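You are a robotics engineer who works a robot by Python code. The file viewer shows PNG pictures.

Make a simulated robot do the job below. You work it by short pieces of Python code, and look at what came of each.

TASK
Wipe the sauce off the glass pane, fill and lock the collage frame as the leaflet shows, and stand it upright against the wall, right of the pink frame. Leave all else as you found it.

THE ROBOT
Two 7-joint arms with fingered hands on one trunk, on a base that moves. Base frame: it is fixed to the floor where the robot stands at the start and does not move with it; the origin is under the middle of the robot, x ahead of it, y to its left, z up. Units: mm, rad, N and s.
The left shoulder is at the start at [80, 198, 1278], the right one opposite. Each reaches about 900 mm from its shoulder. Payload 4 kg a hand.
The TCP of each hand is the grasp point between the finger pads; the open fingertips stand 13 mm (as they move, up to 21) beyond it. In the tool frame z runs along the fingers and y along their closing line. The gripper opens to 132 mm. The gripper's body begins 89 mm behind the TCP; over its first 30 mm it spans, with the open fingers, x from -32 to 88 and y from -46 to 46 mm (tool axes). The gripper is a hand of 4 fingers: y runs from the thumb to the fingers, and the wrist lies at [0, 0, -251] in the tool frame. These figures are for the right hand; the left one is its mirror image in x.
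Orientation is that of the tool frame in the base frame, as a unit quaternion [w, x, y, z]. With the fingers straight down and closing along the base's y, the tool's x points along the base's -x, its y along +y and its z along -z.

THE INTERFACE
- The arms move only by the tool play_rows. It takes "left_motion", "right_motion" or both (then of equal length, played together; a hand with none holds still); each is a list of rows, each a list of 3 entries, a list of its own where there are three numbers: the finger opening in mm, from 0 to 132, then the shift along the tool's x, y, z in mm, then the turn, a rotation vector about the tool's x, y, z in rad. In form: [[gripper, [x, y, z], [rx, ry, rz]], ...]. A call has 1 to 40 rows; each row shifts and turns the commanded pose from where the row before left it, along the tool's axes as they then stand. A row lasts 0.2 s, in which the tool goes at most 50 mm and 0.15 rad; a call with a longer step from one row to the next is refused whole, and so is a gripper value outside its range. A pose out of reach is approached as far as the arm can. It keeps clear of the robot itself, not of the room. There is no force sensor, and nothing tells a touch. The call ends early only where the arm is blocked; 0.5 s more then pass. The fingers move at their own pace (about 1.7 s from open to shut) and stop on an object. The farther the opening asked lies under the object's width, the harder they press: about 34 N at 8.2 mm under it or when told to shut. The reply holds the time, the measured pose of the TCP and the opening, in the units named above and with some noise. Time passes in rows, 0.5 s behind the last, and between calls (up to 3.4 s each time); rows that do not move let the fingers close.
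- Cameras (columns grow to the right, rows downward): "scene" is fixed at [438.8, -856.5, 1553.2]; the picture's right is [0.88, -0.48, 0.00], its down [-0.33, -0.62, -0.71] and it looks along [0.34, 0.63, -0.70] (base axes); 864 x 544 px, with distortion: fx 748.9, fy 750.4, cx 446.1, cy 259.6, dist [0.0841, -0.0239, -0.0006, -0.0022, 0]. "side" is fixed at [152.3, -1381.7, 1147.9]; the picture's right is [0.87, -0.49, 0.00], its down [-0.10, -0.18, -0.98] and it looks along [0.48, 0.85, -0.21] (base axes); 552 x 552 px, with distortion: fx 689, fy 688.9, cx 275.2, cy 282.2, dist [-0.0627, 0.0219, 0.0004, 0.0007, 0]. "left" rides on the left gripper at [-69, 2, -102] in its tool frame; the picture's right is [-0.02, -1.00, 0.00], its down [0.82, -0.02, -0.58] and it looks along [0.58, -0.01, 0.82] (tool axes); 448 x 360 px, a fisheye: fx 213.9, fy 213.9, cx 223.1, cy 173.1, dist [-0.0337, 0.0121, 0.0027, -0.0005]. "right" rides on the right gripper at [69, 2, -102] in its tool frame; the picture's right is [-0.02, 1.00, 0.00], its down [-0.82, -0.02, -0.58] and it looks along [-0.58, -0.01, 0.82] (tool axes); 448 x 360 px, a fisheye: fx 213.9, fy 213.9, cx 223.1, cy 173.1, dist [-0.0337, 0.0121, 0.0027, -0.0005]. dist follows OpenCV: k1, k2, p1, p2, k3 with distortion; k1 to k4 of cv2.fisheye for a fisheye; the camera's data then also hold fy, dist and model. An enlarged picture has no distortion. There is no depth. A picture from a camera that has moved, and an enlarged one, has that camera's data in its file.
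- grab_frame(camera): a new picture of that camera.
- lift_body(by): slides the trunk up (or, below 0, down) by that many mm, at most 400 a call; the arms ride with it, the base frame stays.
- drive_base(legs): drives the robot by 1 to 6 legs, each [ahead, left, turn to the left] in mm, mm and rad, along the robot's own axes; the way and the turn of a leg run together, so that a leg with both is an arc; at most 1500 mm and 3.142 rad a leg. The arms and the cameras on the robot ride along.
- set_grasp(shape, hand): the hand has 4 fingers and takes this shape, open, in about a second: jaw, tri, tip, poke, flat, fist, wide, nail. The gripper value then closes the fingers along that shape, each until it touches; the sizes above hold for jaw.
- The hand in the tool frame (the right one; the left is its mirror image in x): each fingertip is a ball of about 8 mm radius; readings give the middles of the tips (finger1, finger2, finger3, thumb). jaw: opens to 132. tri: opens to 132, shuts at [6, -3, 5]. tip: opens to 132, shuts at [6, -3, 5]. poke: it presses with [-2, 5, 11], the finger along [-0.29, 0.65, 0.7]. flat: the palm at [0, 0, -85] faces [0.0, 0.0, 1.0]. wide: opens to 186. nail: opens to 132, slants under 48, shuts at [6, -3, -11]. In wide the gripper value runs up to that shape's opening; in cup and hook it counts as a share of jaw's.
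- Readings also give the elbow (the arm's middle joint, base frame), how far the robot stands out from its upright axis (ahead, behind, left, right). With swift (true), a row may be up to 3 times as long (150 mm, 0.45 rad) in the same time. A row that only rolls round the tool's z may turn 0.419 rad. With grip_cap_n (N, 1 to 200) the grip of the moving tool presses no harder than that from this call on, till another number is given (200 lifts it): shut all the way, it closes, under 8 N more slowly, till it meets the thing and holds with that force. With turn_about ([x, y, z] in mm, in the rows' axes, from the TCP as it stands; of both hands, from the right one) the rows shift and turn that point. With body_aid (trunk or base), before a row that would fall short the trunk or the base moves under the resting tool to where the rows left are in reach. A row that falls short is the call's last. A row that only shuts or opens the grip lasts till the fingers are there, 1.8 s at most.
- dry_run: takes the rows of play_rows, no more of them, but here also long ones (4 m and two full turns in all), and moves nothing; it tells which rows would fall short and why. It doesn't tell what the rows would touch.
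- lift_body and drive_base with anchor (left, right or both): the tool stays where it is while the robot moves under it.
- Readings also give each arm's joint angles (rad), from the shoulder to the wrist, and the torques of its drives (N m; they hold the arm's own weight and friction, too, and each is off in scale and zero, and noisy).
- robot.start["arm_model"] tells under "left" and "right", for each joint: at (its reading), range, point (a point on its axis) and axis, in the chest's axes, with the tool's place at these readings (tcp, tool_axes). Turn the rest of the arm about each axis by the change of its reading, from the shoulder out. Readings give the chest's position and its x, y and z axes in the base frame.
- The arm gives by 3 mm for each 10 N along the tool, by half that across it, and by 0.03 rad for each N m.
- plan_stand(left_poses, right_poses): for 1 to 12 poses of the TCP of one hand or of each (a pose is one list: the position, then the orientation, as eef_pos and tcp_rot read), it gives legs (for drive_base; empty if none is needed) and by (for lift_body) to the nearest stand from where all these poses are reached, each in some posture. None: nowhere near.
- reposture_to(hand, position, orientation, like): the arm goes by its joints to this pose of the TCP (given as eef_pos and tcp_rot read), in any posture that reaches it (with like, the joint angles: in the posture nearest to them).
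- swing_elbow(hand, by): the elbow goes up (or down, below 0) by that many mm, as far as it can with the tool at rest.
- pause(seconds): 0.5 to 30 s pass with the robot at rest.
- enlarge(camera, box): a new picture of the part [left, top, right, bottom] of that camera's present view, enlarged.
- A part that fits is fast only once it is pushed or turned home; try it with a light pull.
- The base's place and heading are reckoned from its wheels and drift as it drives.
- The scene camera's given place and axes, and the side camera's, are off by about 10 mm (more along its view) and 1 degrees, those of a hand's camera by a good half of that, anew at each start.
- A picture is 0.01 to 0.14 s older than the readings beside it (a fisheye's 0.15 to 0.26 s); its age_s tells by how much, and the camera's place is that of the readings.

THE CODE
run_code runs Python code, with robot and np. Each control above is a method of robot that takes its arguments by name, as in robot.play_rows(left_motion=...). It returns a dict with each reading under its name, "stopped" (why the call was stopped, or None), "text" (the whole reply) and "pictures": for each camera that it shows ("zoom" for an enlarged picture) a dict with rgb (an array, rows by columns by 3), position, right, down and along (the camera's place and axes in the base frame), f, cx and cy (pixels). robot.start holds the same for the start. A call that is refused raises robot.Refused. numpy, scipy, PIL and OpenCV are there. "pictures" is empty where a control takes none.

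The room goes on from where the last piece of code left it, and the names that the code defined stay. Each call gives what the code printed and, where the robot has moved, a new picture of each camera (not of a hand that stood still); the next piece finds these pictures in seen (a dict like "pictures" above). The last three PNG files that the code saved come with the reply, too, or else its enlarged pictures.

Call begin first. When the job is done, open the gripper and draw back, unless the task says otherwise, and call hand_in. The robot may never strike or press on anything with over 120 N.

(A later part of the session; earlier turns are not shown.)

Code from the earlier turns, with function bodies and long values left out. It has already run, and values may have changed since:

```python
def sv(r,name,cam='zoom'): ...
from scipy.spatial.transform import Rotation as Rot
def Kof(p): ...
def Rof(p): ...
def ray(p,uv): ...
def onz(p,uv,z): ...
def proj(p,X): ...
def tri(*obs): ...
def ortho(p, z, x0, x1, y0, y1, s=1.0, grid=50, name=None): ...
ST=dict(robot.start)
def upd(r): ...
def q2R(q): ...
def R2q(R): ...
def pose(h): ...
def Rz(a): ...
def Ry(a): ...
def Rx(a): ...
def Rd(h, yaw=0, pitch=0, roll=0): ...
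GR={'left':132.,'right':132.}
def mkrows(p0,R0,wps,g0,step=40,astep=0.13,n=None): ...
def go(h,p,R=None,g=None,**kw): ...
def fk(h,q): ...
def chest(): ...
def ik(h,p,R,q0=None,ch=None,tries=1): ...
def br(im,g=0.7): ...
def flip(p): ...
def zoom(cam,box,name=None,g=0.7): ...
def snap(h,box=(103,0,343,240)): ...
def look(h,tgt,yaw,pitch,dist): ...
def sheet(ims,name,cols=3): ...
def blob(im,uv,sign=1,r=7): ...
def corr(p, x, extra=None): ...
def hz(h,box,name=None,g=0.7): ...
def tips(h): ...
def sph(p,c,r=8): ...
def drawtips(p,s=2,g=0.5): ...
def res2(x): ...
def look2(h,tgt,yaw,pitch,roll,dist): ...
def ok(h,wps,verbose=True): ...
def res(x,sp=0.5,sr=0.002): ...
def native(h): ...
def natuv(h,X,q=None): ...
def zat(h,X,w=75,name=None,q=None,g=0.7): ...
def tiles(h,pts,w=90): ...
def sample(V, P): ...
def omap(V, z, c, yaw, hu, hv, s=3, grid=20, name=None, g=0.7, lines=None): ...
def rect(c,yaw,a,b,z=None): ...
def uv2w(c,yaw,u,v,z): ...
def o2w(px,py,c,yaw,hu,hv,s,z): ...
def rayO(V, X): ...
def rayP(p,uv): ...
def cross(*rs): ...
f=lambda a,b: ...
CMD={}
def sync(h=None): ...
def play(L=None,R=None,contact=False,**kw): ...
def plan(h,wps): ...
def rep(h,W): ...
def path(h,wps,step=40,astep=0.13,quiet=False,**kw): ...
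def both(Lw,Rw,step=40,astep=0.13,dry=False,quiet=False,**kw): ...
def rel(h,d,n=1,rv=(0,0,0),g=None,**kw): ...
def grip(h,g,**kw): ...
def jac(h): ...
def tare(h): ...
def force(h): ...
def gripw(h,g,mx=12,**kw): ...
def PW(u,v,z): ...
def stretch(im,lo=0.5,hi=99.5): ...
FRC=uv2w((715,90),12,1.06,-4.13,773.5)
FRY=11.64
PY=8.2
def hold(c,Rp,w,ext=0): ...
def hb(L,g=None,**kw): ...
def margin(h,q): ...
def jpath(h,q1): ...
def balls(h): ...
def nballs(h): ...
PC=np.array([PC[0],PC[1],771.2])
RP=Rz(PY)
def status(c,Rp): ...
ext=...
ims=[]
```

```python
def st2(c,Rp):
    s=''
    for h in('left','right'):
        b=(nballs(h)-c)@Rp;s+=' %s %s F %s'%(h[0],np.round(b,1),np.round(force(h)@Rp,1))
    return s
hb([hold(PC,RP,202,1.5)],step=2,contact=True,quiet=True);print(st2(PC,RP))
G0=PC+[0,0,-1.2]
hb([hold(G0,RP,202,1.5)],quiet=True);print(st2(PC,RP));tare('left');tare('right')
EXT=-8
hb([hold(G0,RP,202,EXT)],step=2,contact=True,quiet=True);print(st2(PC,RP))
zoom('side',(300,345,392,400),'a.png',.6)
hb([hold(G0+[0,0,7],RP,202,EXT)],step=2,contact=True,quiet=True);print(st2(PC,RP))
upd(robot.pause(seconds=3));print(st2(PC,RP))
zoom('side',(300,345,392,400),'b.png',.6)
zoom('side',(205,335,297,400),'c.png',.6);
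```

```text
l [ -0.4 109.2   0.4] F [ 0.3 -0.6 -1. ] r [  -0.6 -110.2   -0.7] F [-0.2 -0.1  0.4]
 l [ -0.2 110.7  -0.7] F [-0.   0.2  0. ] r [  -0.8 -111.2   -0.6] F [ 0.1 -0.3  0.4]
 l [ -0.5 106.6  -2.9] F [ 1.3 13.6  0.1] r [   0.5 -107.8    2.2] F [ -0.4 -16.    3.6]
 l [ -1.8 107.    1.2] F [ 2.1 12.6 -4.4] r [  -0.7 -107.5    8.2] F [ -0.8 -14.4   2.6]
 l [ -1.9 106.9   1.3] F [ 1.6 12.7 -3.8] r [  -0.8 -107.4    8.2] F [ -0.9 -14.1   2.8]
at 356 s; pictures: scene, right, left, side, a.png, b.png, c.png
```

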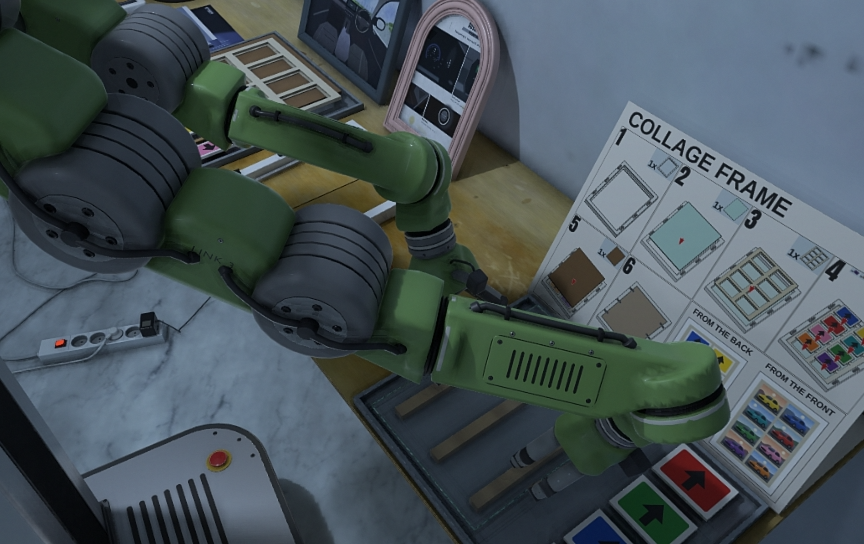

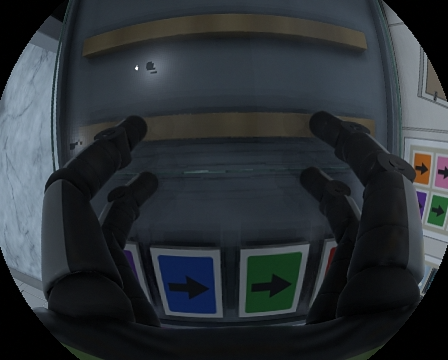

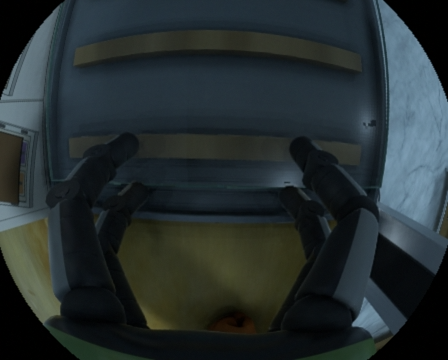

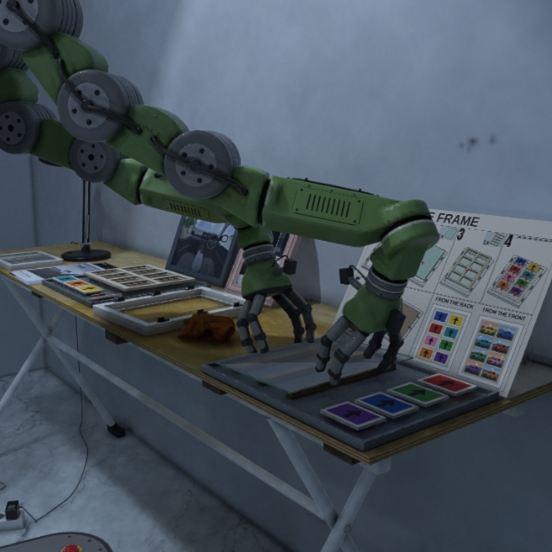

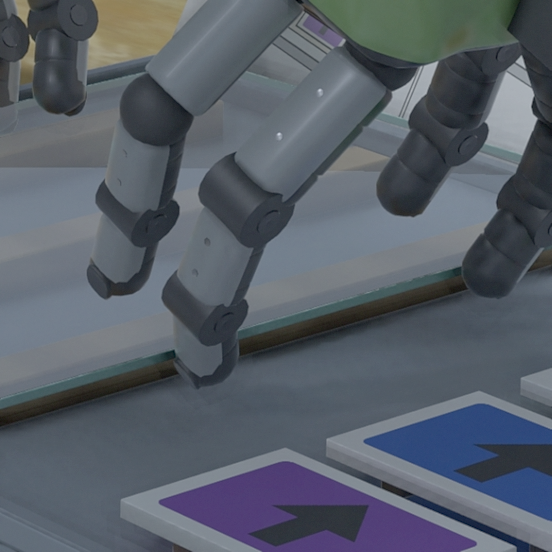

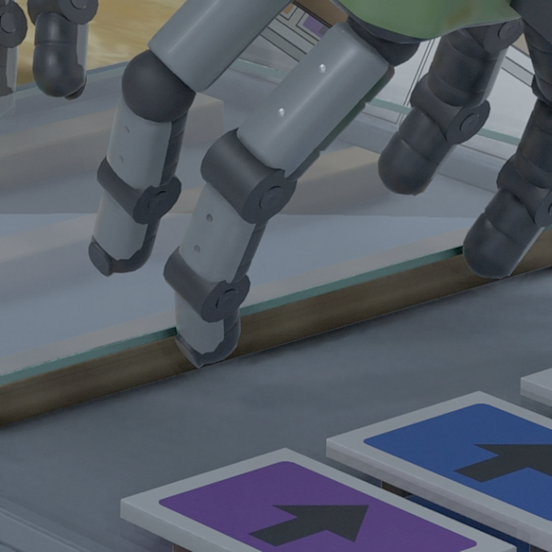

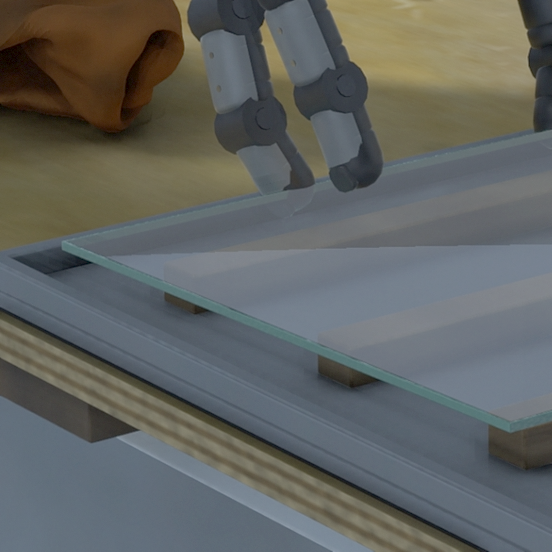

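```python
DZ={'left':2.0,'right':-1.5}
def hold2(c,Rp,w,ext):
    o=hold(c,Rp,w,ext);return {h:(o[h][0]+Rp@[0,0,DZ[h]],o[h][1]) for h in o}
hb([hold2(G0+RP@[-4,0,14],RP,202,EXT)],step=2,contact=True,quiet=True);print(st2(PC,RP))
a=zoom('side',(310,355,360,395),None)
upd(robot.pause(seconds=8));print(st2(PC,RP),ST['chest axes'])
b=zoom('side',(310,355,360,395),None)
sheet([br(a['rgb'],.6),br(b['rgb'],.6)],'a.png')
zoom('side',(205,335,297,400),'c.png',.6);
```

```text
l [ -5.9 108.2   9.4] F [ 1.3 14.3 -2.7] r [  -3.7 -106.4   13.2] F [ -1.3 -15.2   3.3]
 l [ -5.7 108.2   9.2] F [ 1.8 14.  -3. ] r [  -3.7 -106.5   13.2] F [ -1.1 -15.    2.6] [[1.0, 0.001, -0.0029], [-0.001, 1.0, 0.0022], [0.0029, -0.0022, 1.0]]
at 365 s; pictures: scene, right, left, side, a.png, c.png
```

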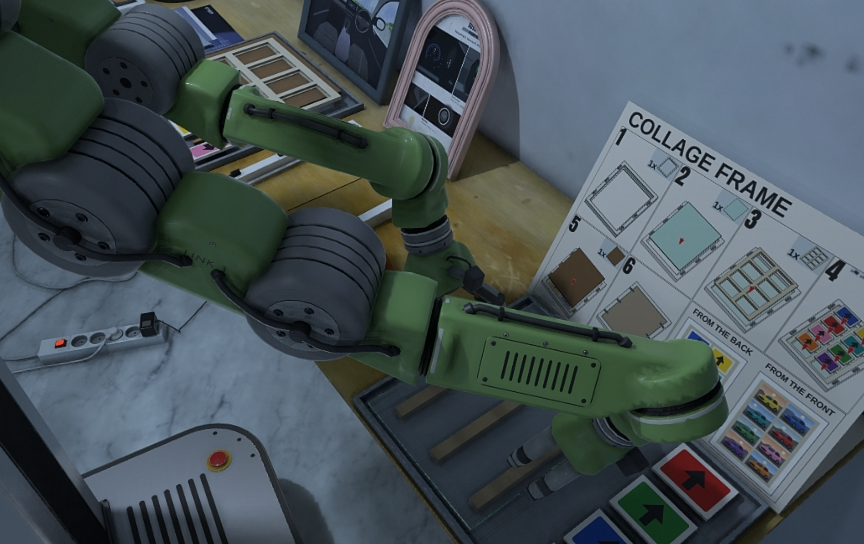

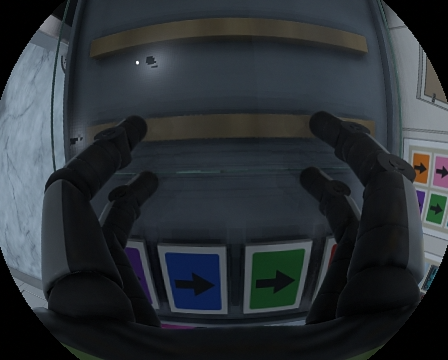

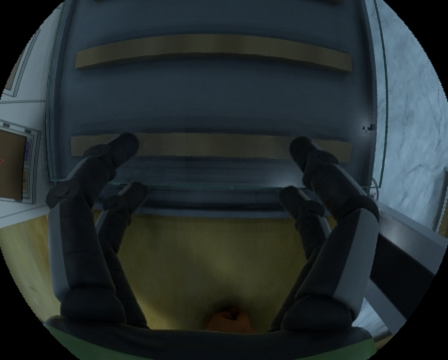

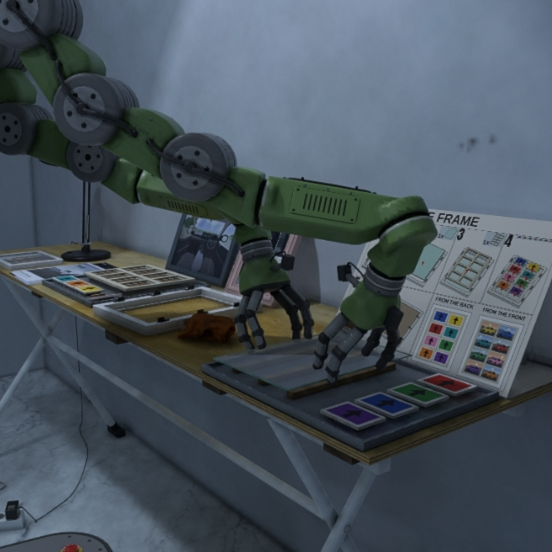

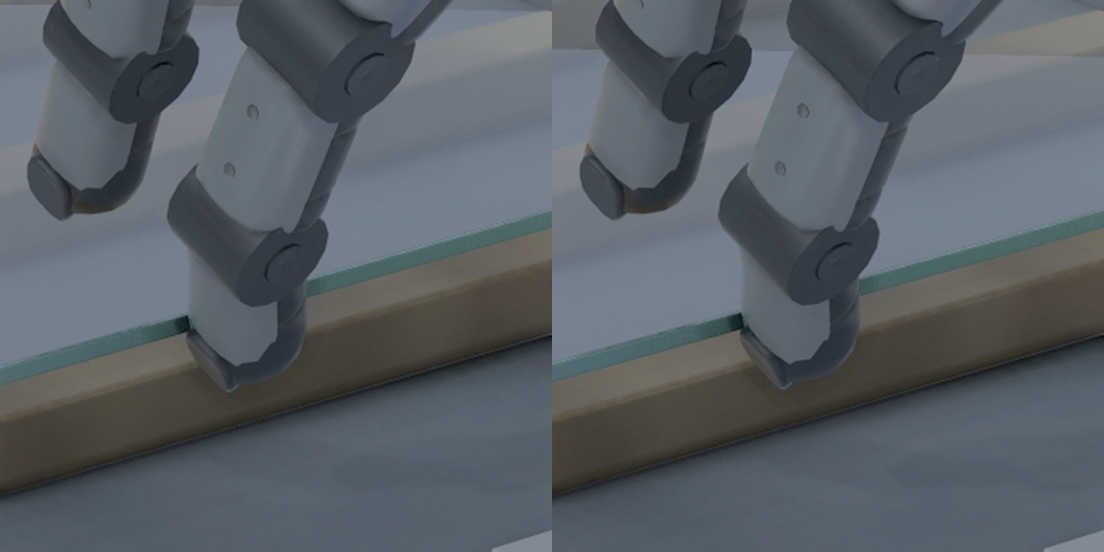

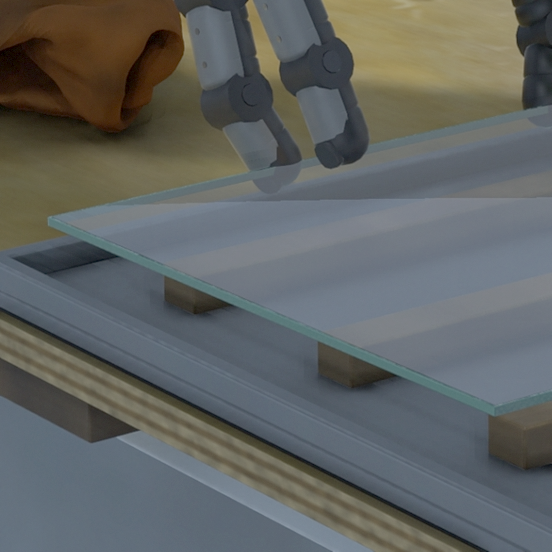

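```python
Z1=828
A0=np.array([*(G0+RP@[-12,0,0])[:2],Z1]);A1=np.array([*(FRC+Rz(FRY)@[-10,0,0])[:2],Z1])
def mid(t): return hold2(A0+(A1-A0)*t,Rz(PY+(FRY-PY)*t),202,EXT)
hb([mid(0),mid(.5),mid(1),hold2(A1-[0,0,47],Rz(FRY),202,EXT)],dry=True,step=25)
hb([mid(0)],step=6,contact=True,quiet=True);print(st2(A0,RP))
hb([mid(.1)],step=7,contact=True,quiet=True);print(st2(A0+(A1-A0)*.1,Rz(PY+(FRY-PY)*.1)),ST['chest position'])
zoom('side',(160,290,400,410),'c.png',.6);
```

```text
26 ['every row is in reach']
 l [ -1.  108.1  -2.4] F [ 1.4 16.  -3.1] r [  -0.5 -108.6    0.3] F [ -0.2 -17.    1.8]
 l [ -2.5 106.9  -2.5] F [ 2.3 15.5 -3.5] r [   0.5 -107.5    1.9] F [ -0.9 -17.3   3. ] [281.6, -98.3, 1329.5]
at 369 s; pictures: scene, right, left, side, c.png
```

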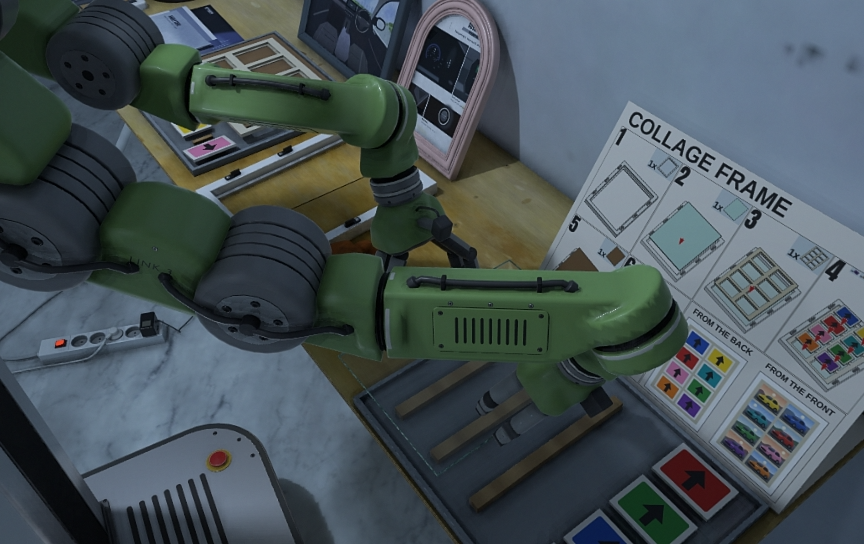

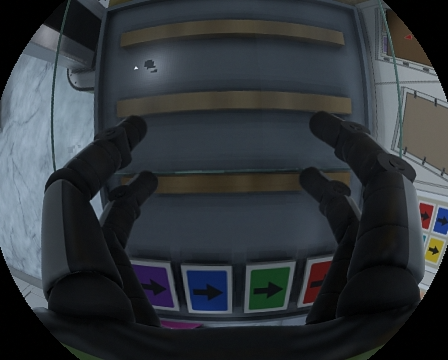

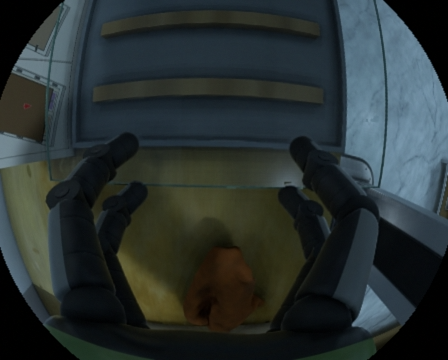

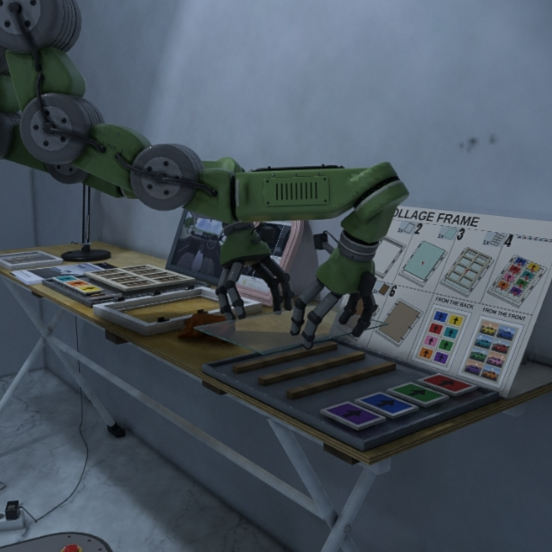

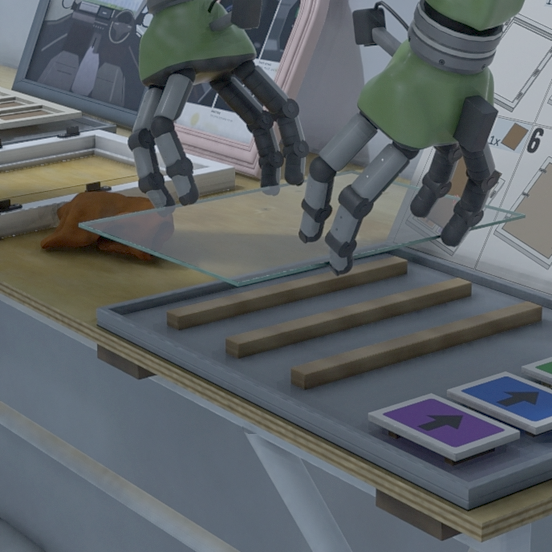

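```python
for t in(.3,.5,.75,1.):
    hb([mid(t)],step=8,contact=True,quiet=True);c=A0+(A1-A0)*t;Rp=Rz(PY+(FRY-PY)*t);print(t,st2(c,Rp),ST['chest position'])
    if np.linalg.norm(nballs('left')-nballs('right'))<210: print('lost?');break
RF=Rz(FRY)
zoom('side',(80,250,280,360),'c.png',.6);
```

```text
0.3  l [ -2.4 108.1  -2.4] F [ 5.1 15.3 -5.3] r [  -0.2 -107.3    2.5] F [  0.9 -18.9   0.7] [280.4, -98.2, 1330.8]
0.5  l [ -1.2 108.8  -2.5] F [ 7.7 16.  -5.7] r [   0.3 -106.8    2.4] F [  3.8 -18.3  -2.8] [280.8, -96.3, 1325.6]
0.75  l [ -1.2 107.5   0.7] F [ 7.9 19.6 -4.7] r [  -0.6 -105.3   -0.3] F [  4.8 -17.   -4.4] [281.1, -96.7, 1310.5]
STOPPED: stopped in row 1 (left hand): the arm was blocked; the commanded pose is now the measured one
time_s: 380.6
left_eef_pos: [698.7, 49.1, 837.9]
left_tcp_rot: [0.155, 0.624, 0.754, -0.135]
left_opening: 88.7
left_shape: jaw
left_fingertips: [[-17.9, 52.2, 4.5], [17.9, 52.1, 6.1], [18.1, -52.5, 5.7], [-18.4, -52.8, 4.5]]
left_joint angles: [0.145, -0.737, 1.401, 1.018, 1.107, -2.046, 0.771]
left_joint torques: [-2.23, 5.05, 11.46, 7.46, 2.1, 1.39, 0.02]
left_elbow: [381.2, 103.6, 1070.3]
right_eef_pos: [736.3, -137.7, 838.0]
right_tcp_rot: [-0.159, 0.625, 0.754, 0.129]
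right_opening: 89.6
right_shape: jaw
right_fingertips: [[17.9, 52.1, 4.4], [-18.0, 52.0, 6.2], [-17.8, -52.8, 5.3], [19.4
1.0  l [-15.2 -18.2  -1.9] F [ 7.4  6.6 -4.2] r [ -16.4 -237.7   -1.8] F [ 4.8 -5.7 -4.5] [279.4, -96.3, 1304.5]
at 381 s; pictures: scene, right, left, side, c.png
```

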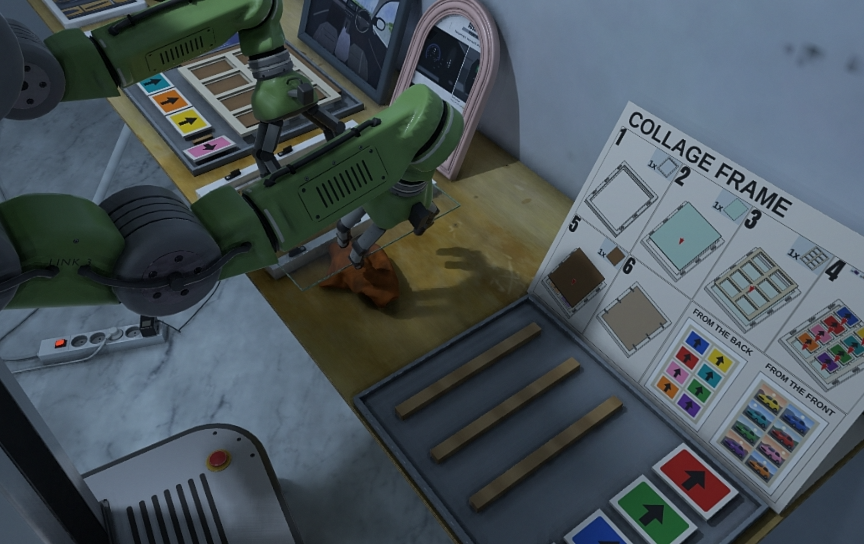

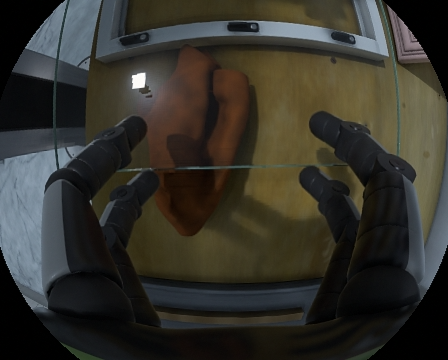

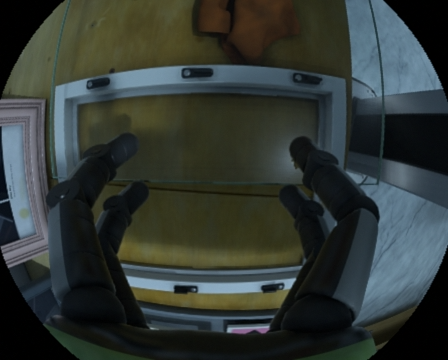

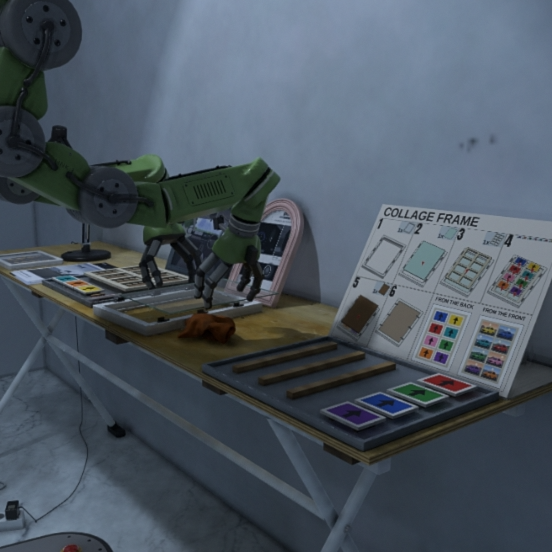

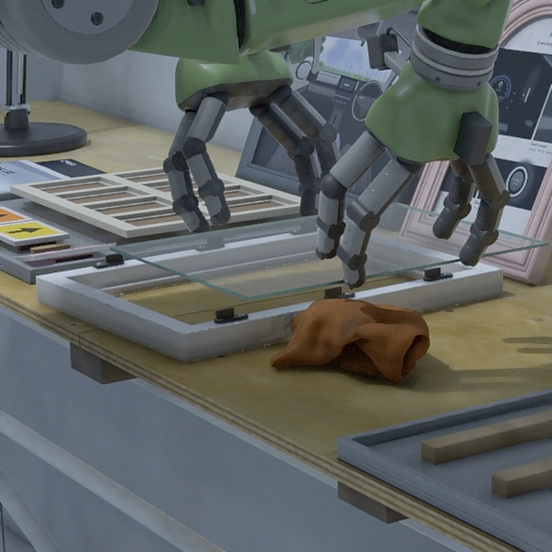

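```python
def relb(dl,dr,n=1,**kw):
    rows={}
    for h,d in(('left',dl),('right',dr)):
        p,R=CMD[h];rows[h]=mkrows(p,R,[(p+np.array(d,float),R,GR[h])],0,n=[n])
    return play(L=rows['left'],R=rows['right'],contact=True,**kw)
def st3():
    a,b=nballs('left'),nballs('right');c=(a+b)/2;d=a-b
    return 'c %s sep %.1f yaw %.2f dz %.1f tl %s tr %s'%(np.round((c-FRC)@RF,1),np.linalg.norm(d),np.degrees(np.arctan2(-d[0],d[1])),d[2],ST['left_joint torques'][4:6],ST['right_joint torques'][4:6])
print(st3())
relb(RF@[0,-2.2,0],RF@[0,2.2,0],2);print(st3(),force('left')@RF,force('right')@RF)
print(ST['left_fingertips'],ST['right_fingertips'])
ims=[]
for h in('left','right'):
    q=native(h)
    for b in balls(h): ims.append(br(zat(h,b,50,q=q)['rgb'],.5))
sheet(ims,'a.png',2)
zoom('side',(150,275,230,335),'c.png',.6);
```

```text
c [ -25.8 -127.9   52.6] sep 219.5 yaw 11.31 dz -0.1 tl [2.1, 1.39] tr [1.55, 0.82]
c [ -25.6 -127.    52.9] sep 216.6 yaw 11.29 dz -0.9 tl [3.35, 2.02] tr [2.31, 1.46] [ 7.96 11.61 -4.85] [ 4.76 -9.82 -4.89]
[[-17.9, 52.2, 4.5], [17.9, 52.1, 4.3], [18.5, -51.6, 5.2], [-18.4, -52.8, 4.5]] [[17.9, 52.1, 4.4], [-17.5, 52.2, 5.4], [-18.2, -52.0, 4.3], [19.4, -52.1, 5.4]]
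at 382 s; pictures: scene, side, a.png, c.png
```

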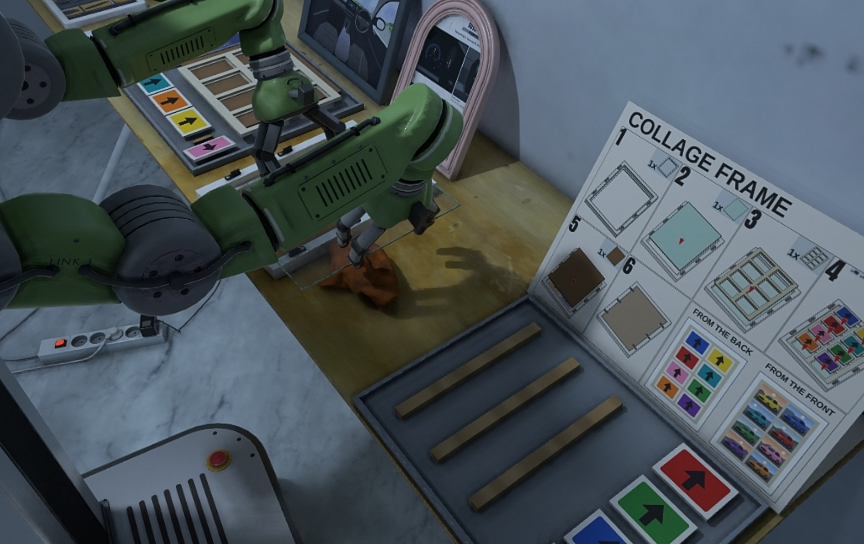

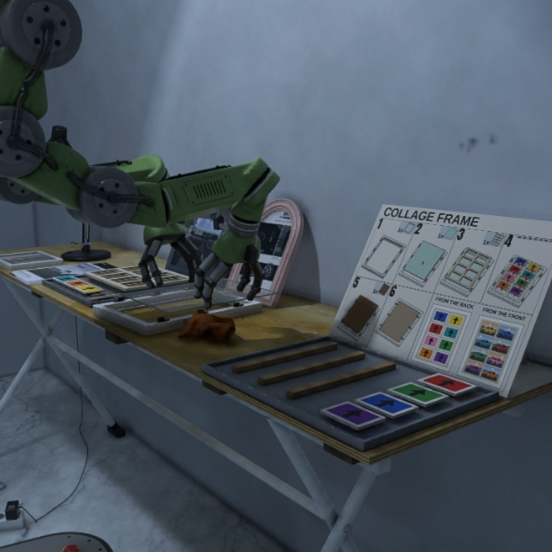

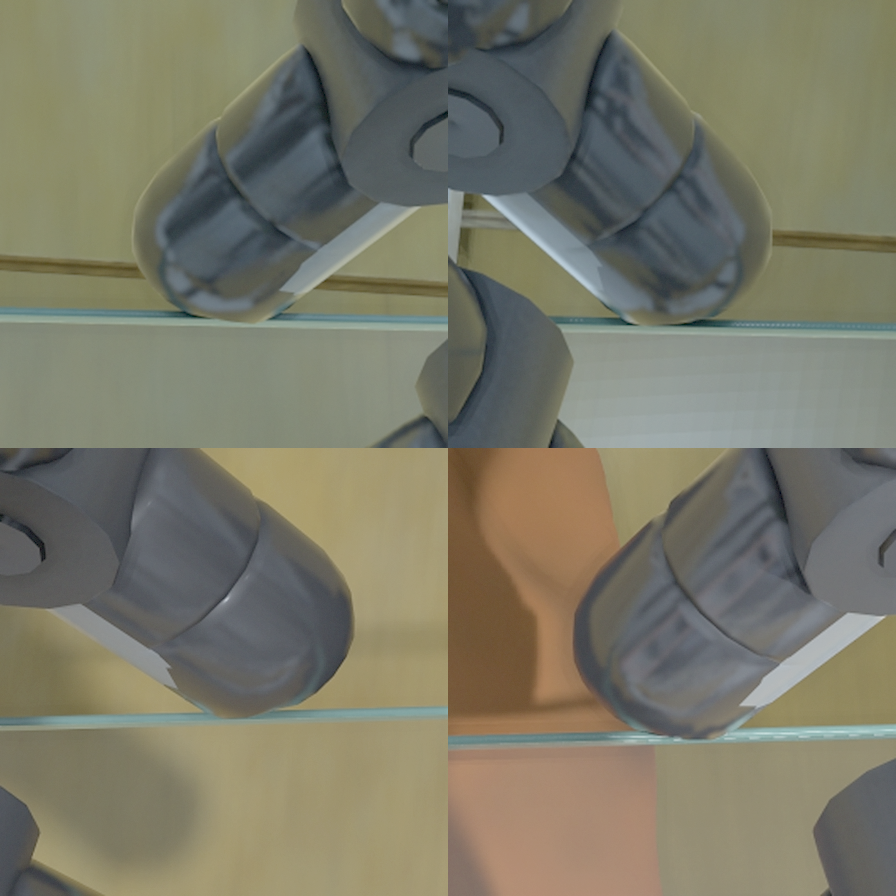

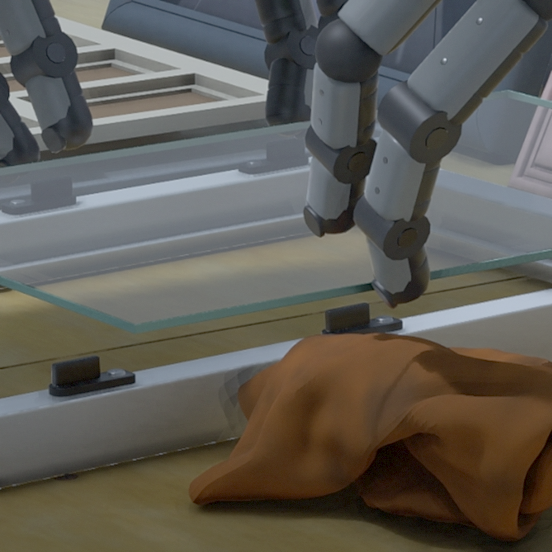

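```python
def mv2(d,rv=(0,0,0),step=6,about=None,sq=0,astep=0.03):
    # rigid move of both commanded poses; d and rv in base axes
    a,b=nballs('left'),nballs('right');c=(a+b)/2 if about is None else np.array(about);e=(a-b)/np.linalg.norm(a-b)
    d=np.array(d,float);rv=np.radians(rv);n=max(1,int(np.ceil(np.linalg.norm(d)/step)),int(np.ceil(np.linalg.norm(rv)/astep)));rows={}
    for h,s in(('left',1),('right',-1)):
        p,R=CMD[h];W=[]
        for i in range(1,n+1):
            Q=Rot.from_rotvec(rv*i/n).as_matrix();W.append((c+Q@(p-c-s*e*sq*i/n)+d*i/n,Q@R,GR[h]))
        rows[h]=mkrows(p,R,W,0,n=[1]*n)
    r=play(L=rows['left'],R=rows['right'],contact=True)
    return r
r=mv2(RF@[15.6,127,0],(0,0,.35));print(st3())
if not r['stopped']:
    r=mv2((0,0,-30),step=4);print(st3())
HL=tiles('left',rect(FRC+RF@[0,105,0],FRY,300,40),110);HR=tiles('right',rect(FRC+RF@[0,-105,0],FRY,300,40),110)
zp=(nballs('left')[2]+nballs('right')[2])/2
L=[[(-139,104),(139,104),(139,-104),(-139,-104),(-139,104)]]
cl=FRC+RF@[0,90,0];cr=FRC+RF@[0,-90,0]
sheet([omap(V,z,c,FRY,160,50,3,grid=10,lines=[np.array(L[0])-[0,s*90]]) for V,c,s in((HL,cl,1),(HR,cr,-1)) for z in(773.5,zp)],'a.png',4)
```

```text
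STOPPED: stopped in row 1 (left hand): the arm was blocked; the commanded pose is now the measured one
time_s: 382.5
left_eef_pos: [698.5, 47.8, 837.9]
left_tcp_rot: [0.153, 0.625, 0.753, -0.135]
left_opening: 87.9
left_shape: jaw
left_fingertips: [[-17.9, 52.2, 4.5], [18.1, 52.0, 5.8], [18.5, -51.1, 5.9], [-18.4, -52.8, 4.5]]
left_joint angles: [0.138, -0.735, 1.403, 1.014, 1.101, -2.047, 0.777]
left_joint torques: [0.07, 4.96, 10.77, 6.68, 0.55, 0.4, -0.04]
left_elbow: [376.6, 101.6, 1069.3]
right_eef_pos: [734.2, -136.9, 839.5]
right_tcp_rot: [-0.156, 0.626, 0.754, 0.127]
right_opening: 88.9
right_shape: jaw
right_fingertips: [[17.9, 52.1, 4.4], [-17.5, 50.5, 6.0], [-18.0, -52.3, 5.4], [19.4
c [ -27.  -128.    53.5] sep 217.2 yaw 10.91 dz -1.7 tl [0.55, 0.4] tr [0.39, 0.28]
at 383 s; pictures: scene, side, a.png
```

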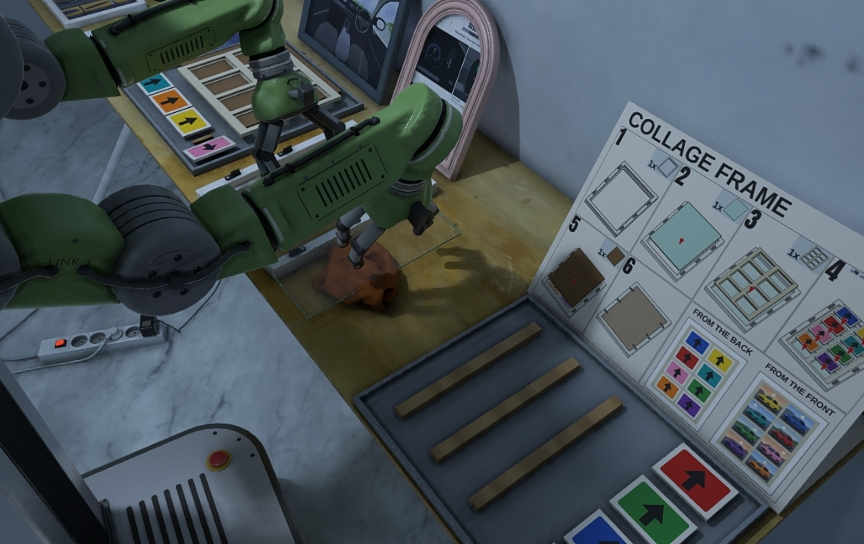

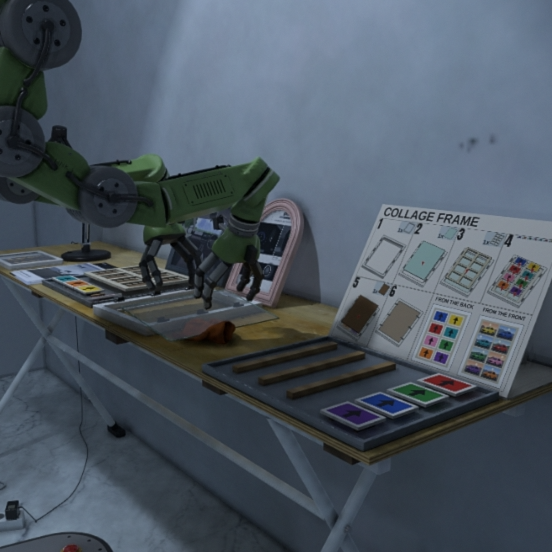

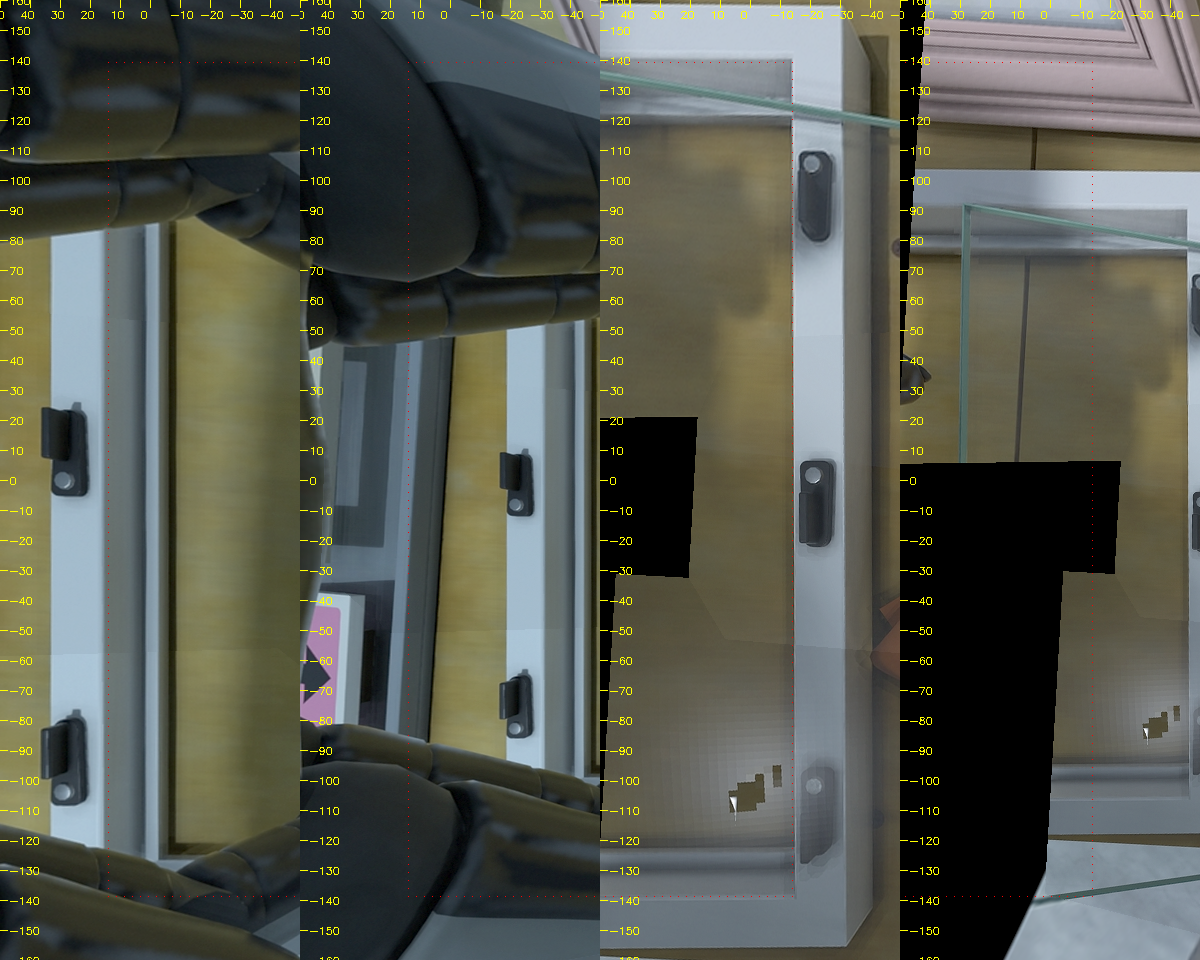

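```python
print(r['text'])
zoom('side',(100,270,300,370),'a.png',.6)
zoom('scene',(230,170,490,340),'b.png',.6)
rows=mkrows(*plan('left',[(CMD['left'][0]+RF@[15,127,0],)]),0,8);print(robot.dry_run(left_motion=rows)['text'])
```

```text
time_s: 382.5
left_eef_pos: [698.5, 47.8, 837.9]
left_tcp_rot: [0.153, 0.625, 0.753, -0.135]
left_opening: 87.9
left_shape: jaw
left_fingertips: [[-17.9, 52.2, 4.5], [18.1, 52.0, 5.8], [18.5, -51.1, 5.9], [-18.4, -52.8, 4.5]]
left_joint angles: [0.138, -0.735, 1.403, 1.014, 1.101, -2.047, 0.777]
left_joint torques: [0.07, 4.96, 10.77, 6.68, 0.55, 0.4, -0.04]
left_elbow: [376.6, 101.6, 1069.3]
right_eef_pos: [734.2, -136.9, 839.5]
right_tcp_rot: [-0.156, 0.626, 0.754, 0.127]
right_opening: 88.9
right_shape: jaw
right_fingertips: [[17.9, 52.1, 4.4], [-17.5, 50.5, 6.0], [-18.0, -52.3, 5.4], [19.4, -52.1, 5.4]]
right_joint angles: [-0.147, -0.342, 1.171, 0.892, 1.152, -2.142, 0.766]
right_joint torques: [-0.05, 11.51, 13.81, 9.23, 0.39, 0.28, 0.05]
right_elbow: [448.3, -281.5, 1064.1]
left joints allow a turn about the tool's z of: [4.189, -0.175]
right joints allow a turn about the tool's z of: [2.443, -4.014]
trunk travel left (down, up): [-715.0, 125.0]
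robot x, y, heading: [277.0, -95.2, 0.002]
stands out: [538.0, 275.0, 306.0, 275.0]
chest position: [278.9, -96.4, 1304.5]
chest axes: [[1.0, 0.001, -0.0013], [-0.001, 1.0, -0.0001], [0.0013, 0.0001, 1.0]]
stopped in row 1 (left hand): the arm was blocked; the commanded pose is now the measured one
every row is in reach
left fingertips at the last pose, as now bent (base frame): [[743.0, 166.0, 840.0], [737.0, 198.0, 825.0], [635.0, 179.0, 826.0], [641.0, 147.0, 841.0]]
at 383 s; pictures: scene, side, a.png, b.png
```

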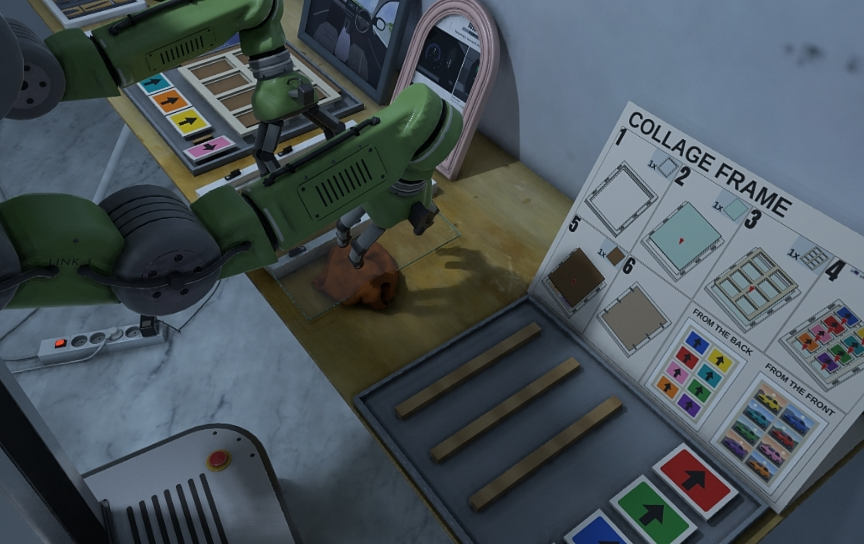

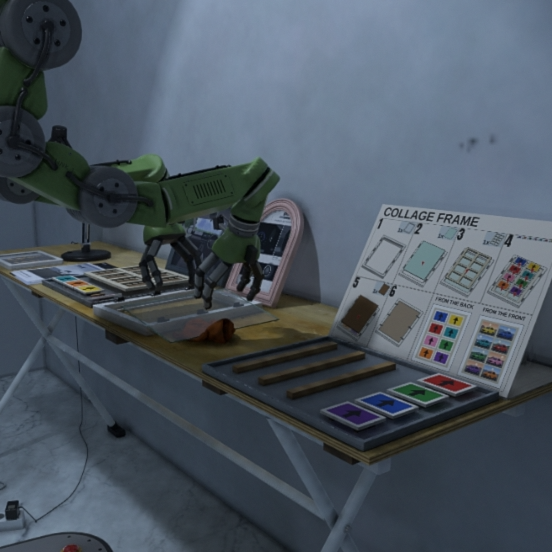

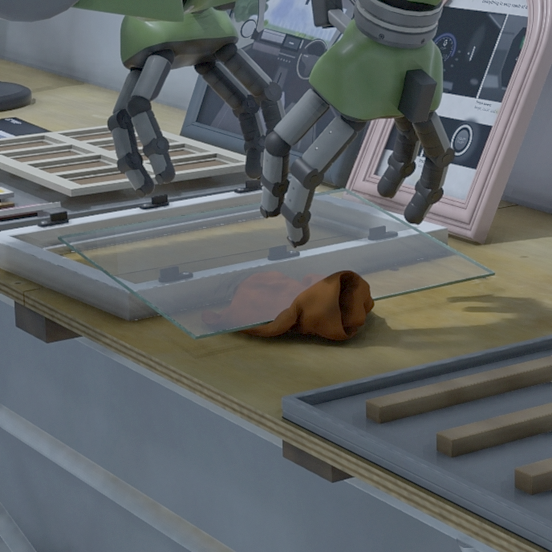

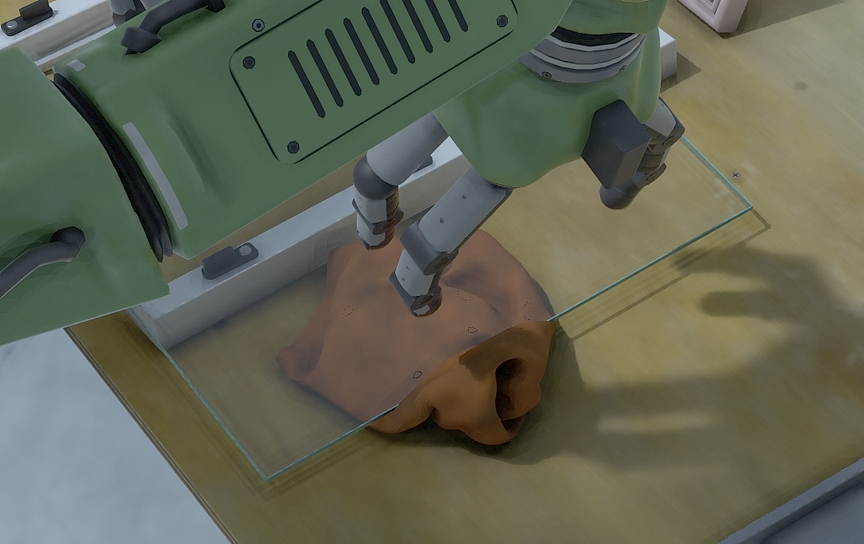

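```python
sync()
r=mv2(RF@[3,24,0],(0,0,.07));print(st3());print(r['text'])
```

```text
STOPPED: stopped in row 1 (left hand): the arm was blocked (arm near the robot's body); the commanded pose is now the measured one
time_s: 384.2
left_eef_pos: [698.8, 48.1, 837.8]
left_tcp_rot: [0.154, 0.625, 0.753, -0.135]
left_opening: 88.3
left_shape: jaw
left_fingertips: [[-17.9, 52.2, 4.5], [18.1, 52.0, 5.8], [17.6, -52.3, 6.6], [-18.4, -52.8, 4.5]]
left_joint angles: [0.14, -0.735, 1.403, 1.014, 1.103, -2.047, 0.777]
left_joint torques: [-0.6, 4.32, 10.81, 6.64, 0.43, 0.39, 0.01]
left_elbow: [376.6, 101.6, 1069.3]
right_eef_pos: [734.5, -137.0, 839.3]
right_tcp_rot: [-0.157, 0.625, 0.754, 0.128]
right_opening: 89.1
right_shape: jaw
right_fingertips: [[17.9, 52.1, 4.4], [-18.4, 52.6, 6.1], [-18.0, -52.3, 5.4], [19.4,
c [ -26.6 -127.9   53.3] sep 217.5 yaw 10.90 dz -1.6 tl [0.43, 0.39] tr [0.33, 0.21]
time_s: 384.2
left_eef_pos: [698.8, 48.1, 837.8]
left_tcp_rot: [0.154, 0.625, 0.753, -0.135]
left_opening: 88.3
left_shape: jaw
left_fingertips: [[-17.9, 52.2, 4.5], [18.1, 52.0, 5.8], [17.6, -52.3, 6.6], [-18.4, -52.8, 4.5]]
left_joint angles: [0.14, -0.735, 1.403, 1.014, 1.103, -2.047, 0.777]
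left_joint torques: [-0.6, 4.32, 10.81, 6.64, 0.43, 0.39, 0.01]
left_elbow: [376.6, 101.6, 1069.3]
right_eef_pos: [734.5, -137.0, 839.3]
right_tcp_rot: [-0.157, 0.625, 0.754, 0.128]
right_opening: 89.1
right_shape: jaw
right_fingertips: [[17.9, 52.1, 4.4], [-18.4, 52.6, 6.1], [-18.0, -52.3, 5.4], [19.4, -52.1, 5.4]]
right_joint angles: [-0.147, -0.342, 1.171, 0.89, 1.154, -2.142, 0.766]
right_joint torques: [-0.55, 10.85, 14.05, 9.68, 0.33, 0.21, 0.11]
right_elbow: [448.3, -281.5, 1064.1]
left joints allow a turn about the tool's z of: [4.189, -0.175]
right joints allow a turn about the tool's z of: [2.443, -4.014]
trunk travel left (down, up): [-715.0, 125.0]
robot x, y, heading: [277.0, -95.2, 0.002]
stands out: [538.0, 275.0, 307.0, 275.0]
chest position: [279.1, -96.3, 1304.5]
chest axes: [[1.0, 0.001, -0.0015], [-0.001, 1.0, -0.0002], [0.0015, 0.0002, 1.0]]
stopped in row 1 (left hand): the arm was blocked (arm near the robot's body); the commanded pose is now the measured one
at 384 s; pictures: scene, side
```

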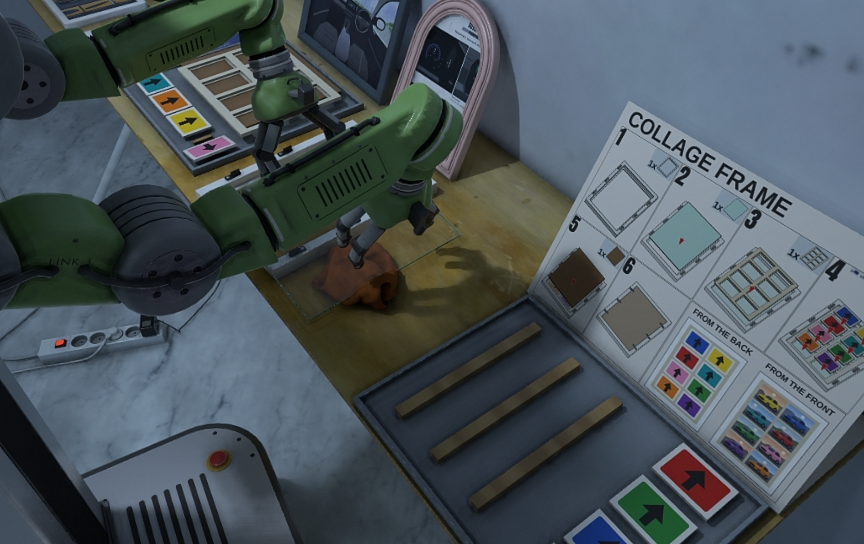

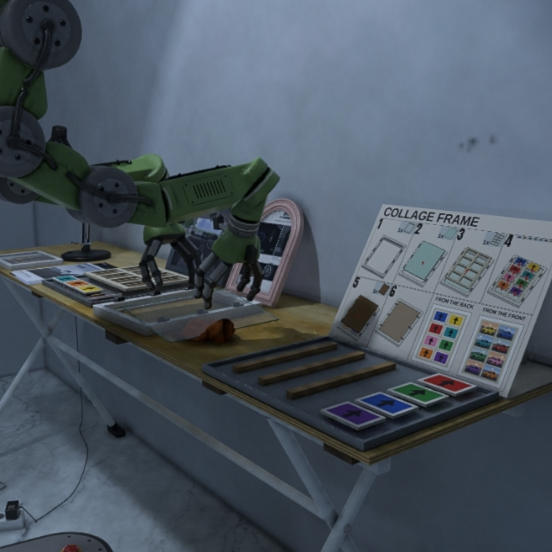

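```python
upd(robot.lift_body(by=25));sync()
r=upd(robot.drive_base(legs=[[-75,100,0]]));sync();print(r['robot x, y, heading'],r['chest position'])
o=hold(FRC+RF@[-25,-125,95],RF,202,10)
hb([o],step=20)
print(ST['left_joint angles'],ST['right_joint angles'])
upd(robot.pause(seconds=.5))
HL=tiles('left',rect(FRC+RF@[-20,-100,10],FRY,320,300),130);HR=tiles('right',rect(FRC+RF@[-20,-140,10],FRY,320,300),130)
cc=FRC+RF@[-20,-120,0]
sheet([omap(V,780,cc,FRY,180,150,2.2) for V in(HL,HR)],'a.png');print((HL['position']-cc)@RF,(HR['position']-cc)@RF)
```

```text
[201.4, 3.6, 0.001] [203.3, 7.1, 1329.3]
left at [695.7  59.4 880.4] err [-0.79 -1.95 -0.24] rot [ 0.3   0.02 -0.09] open 88.3
right at [ 739.6 -146.1  879.5] err [ 0.83 -2.16 -1.14] rot [ 0.53  0.09 -0.16] open 89.1
[-0.099, -0.429, 1.342, 0.801, 1.031, -1.918, 0.949] [0.124, 0.042, 1.028, 0.6, 1.246, -2.257, 0.56]
[ -7.82  74.4  229.79] [  -7.05 -104.4   221.74]
at 389 s; pictures: scene, right, left, side, a.png
```

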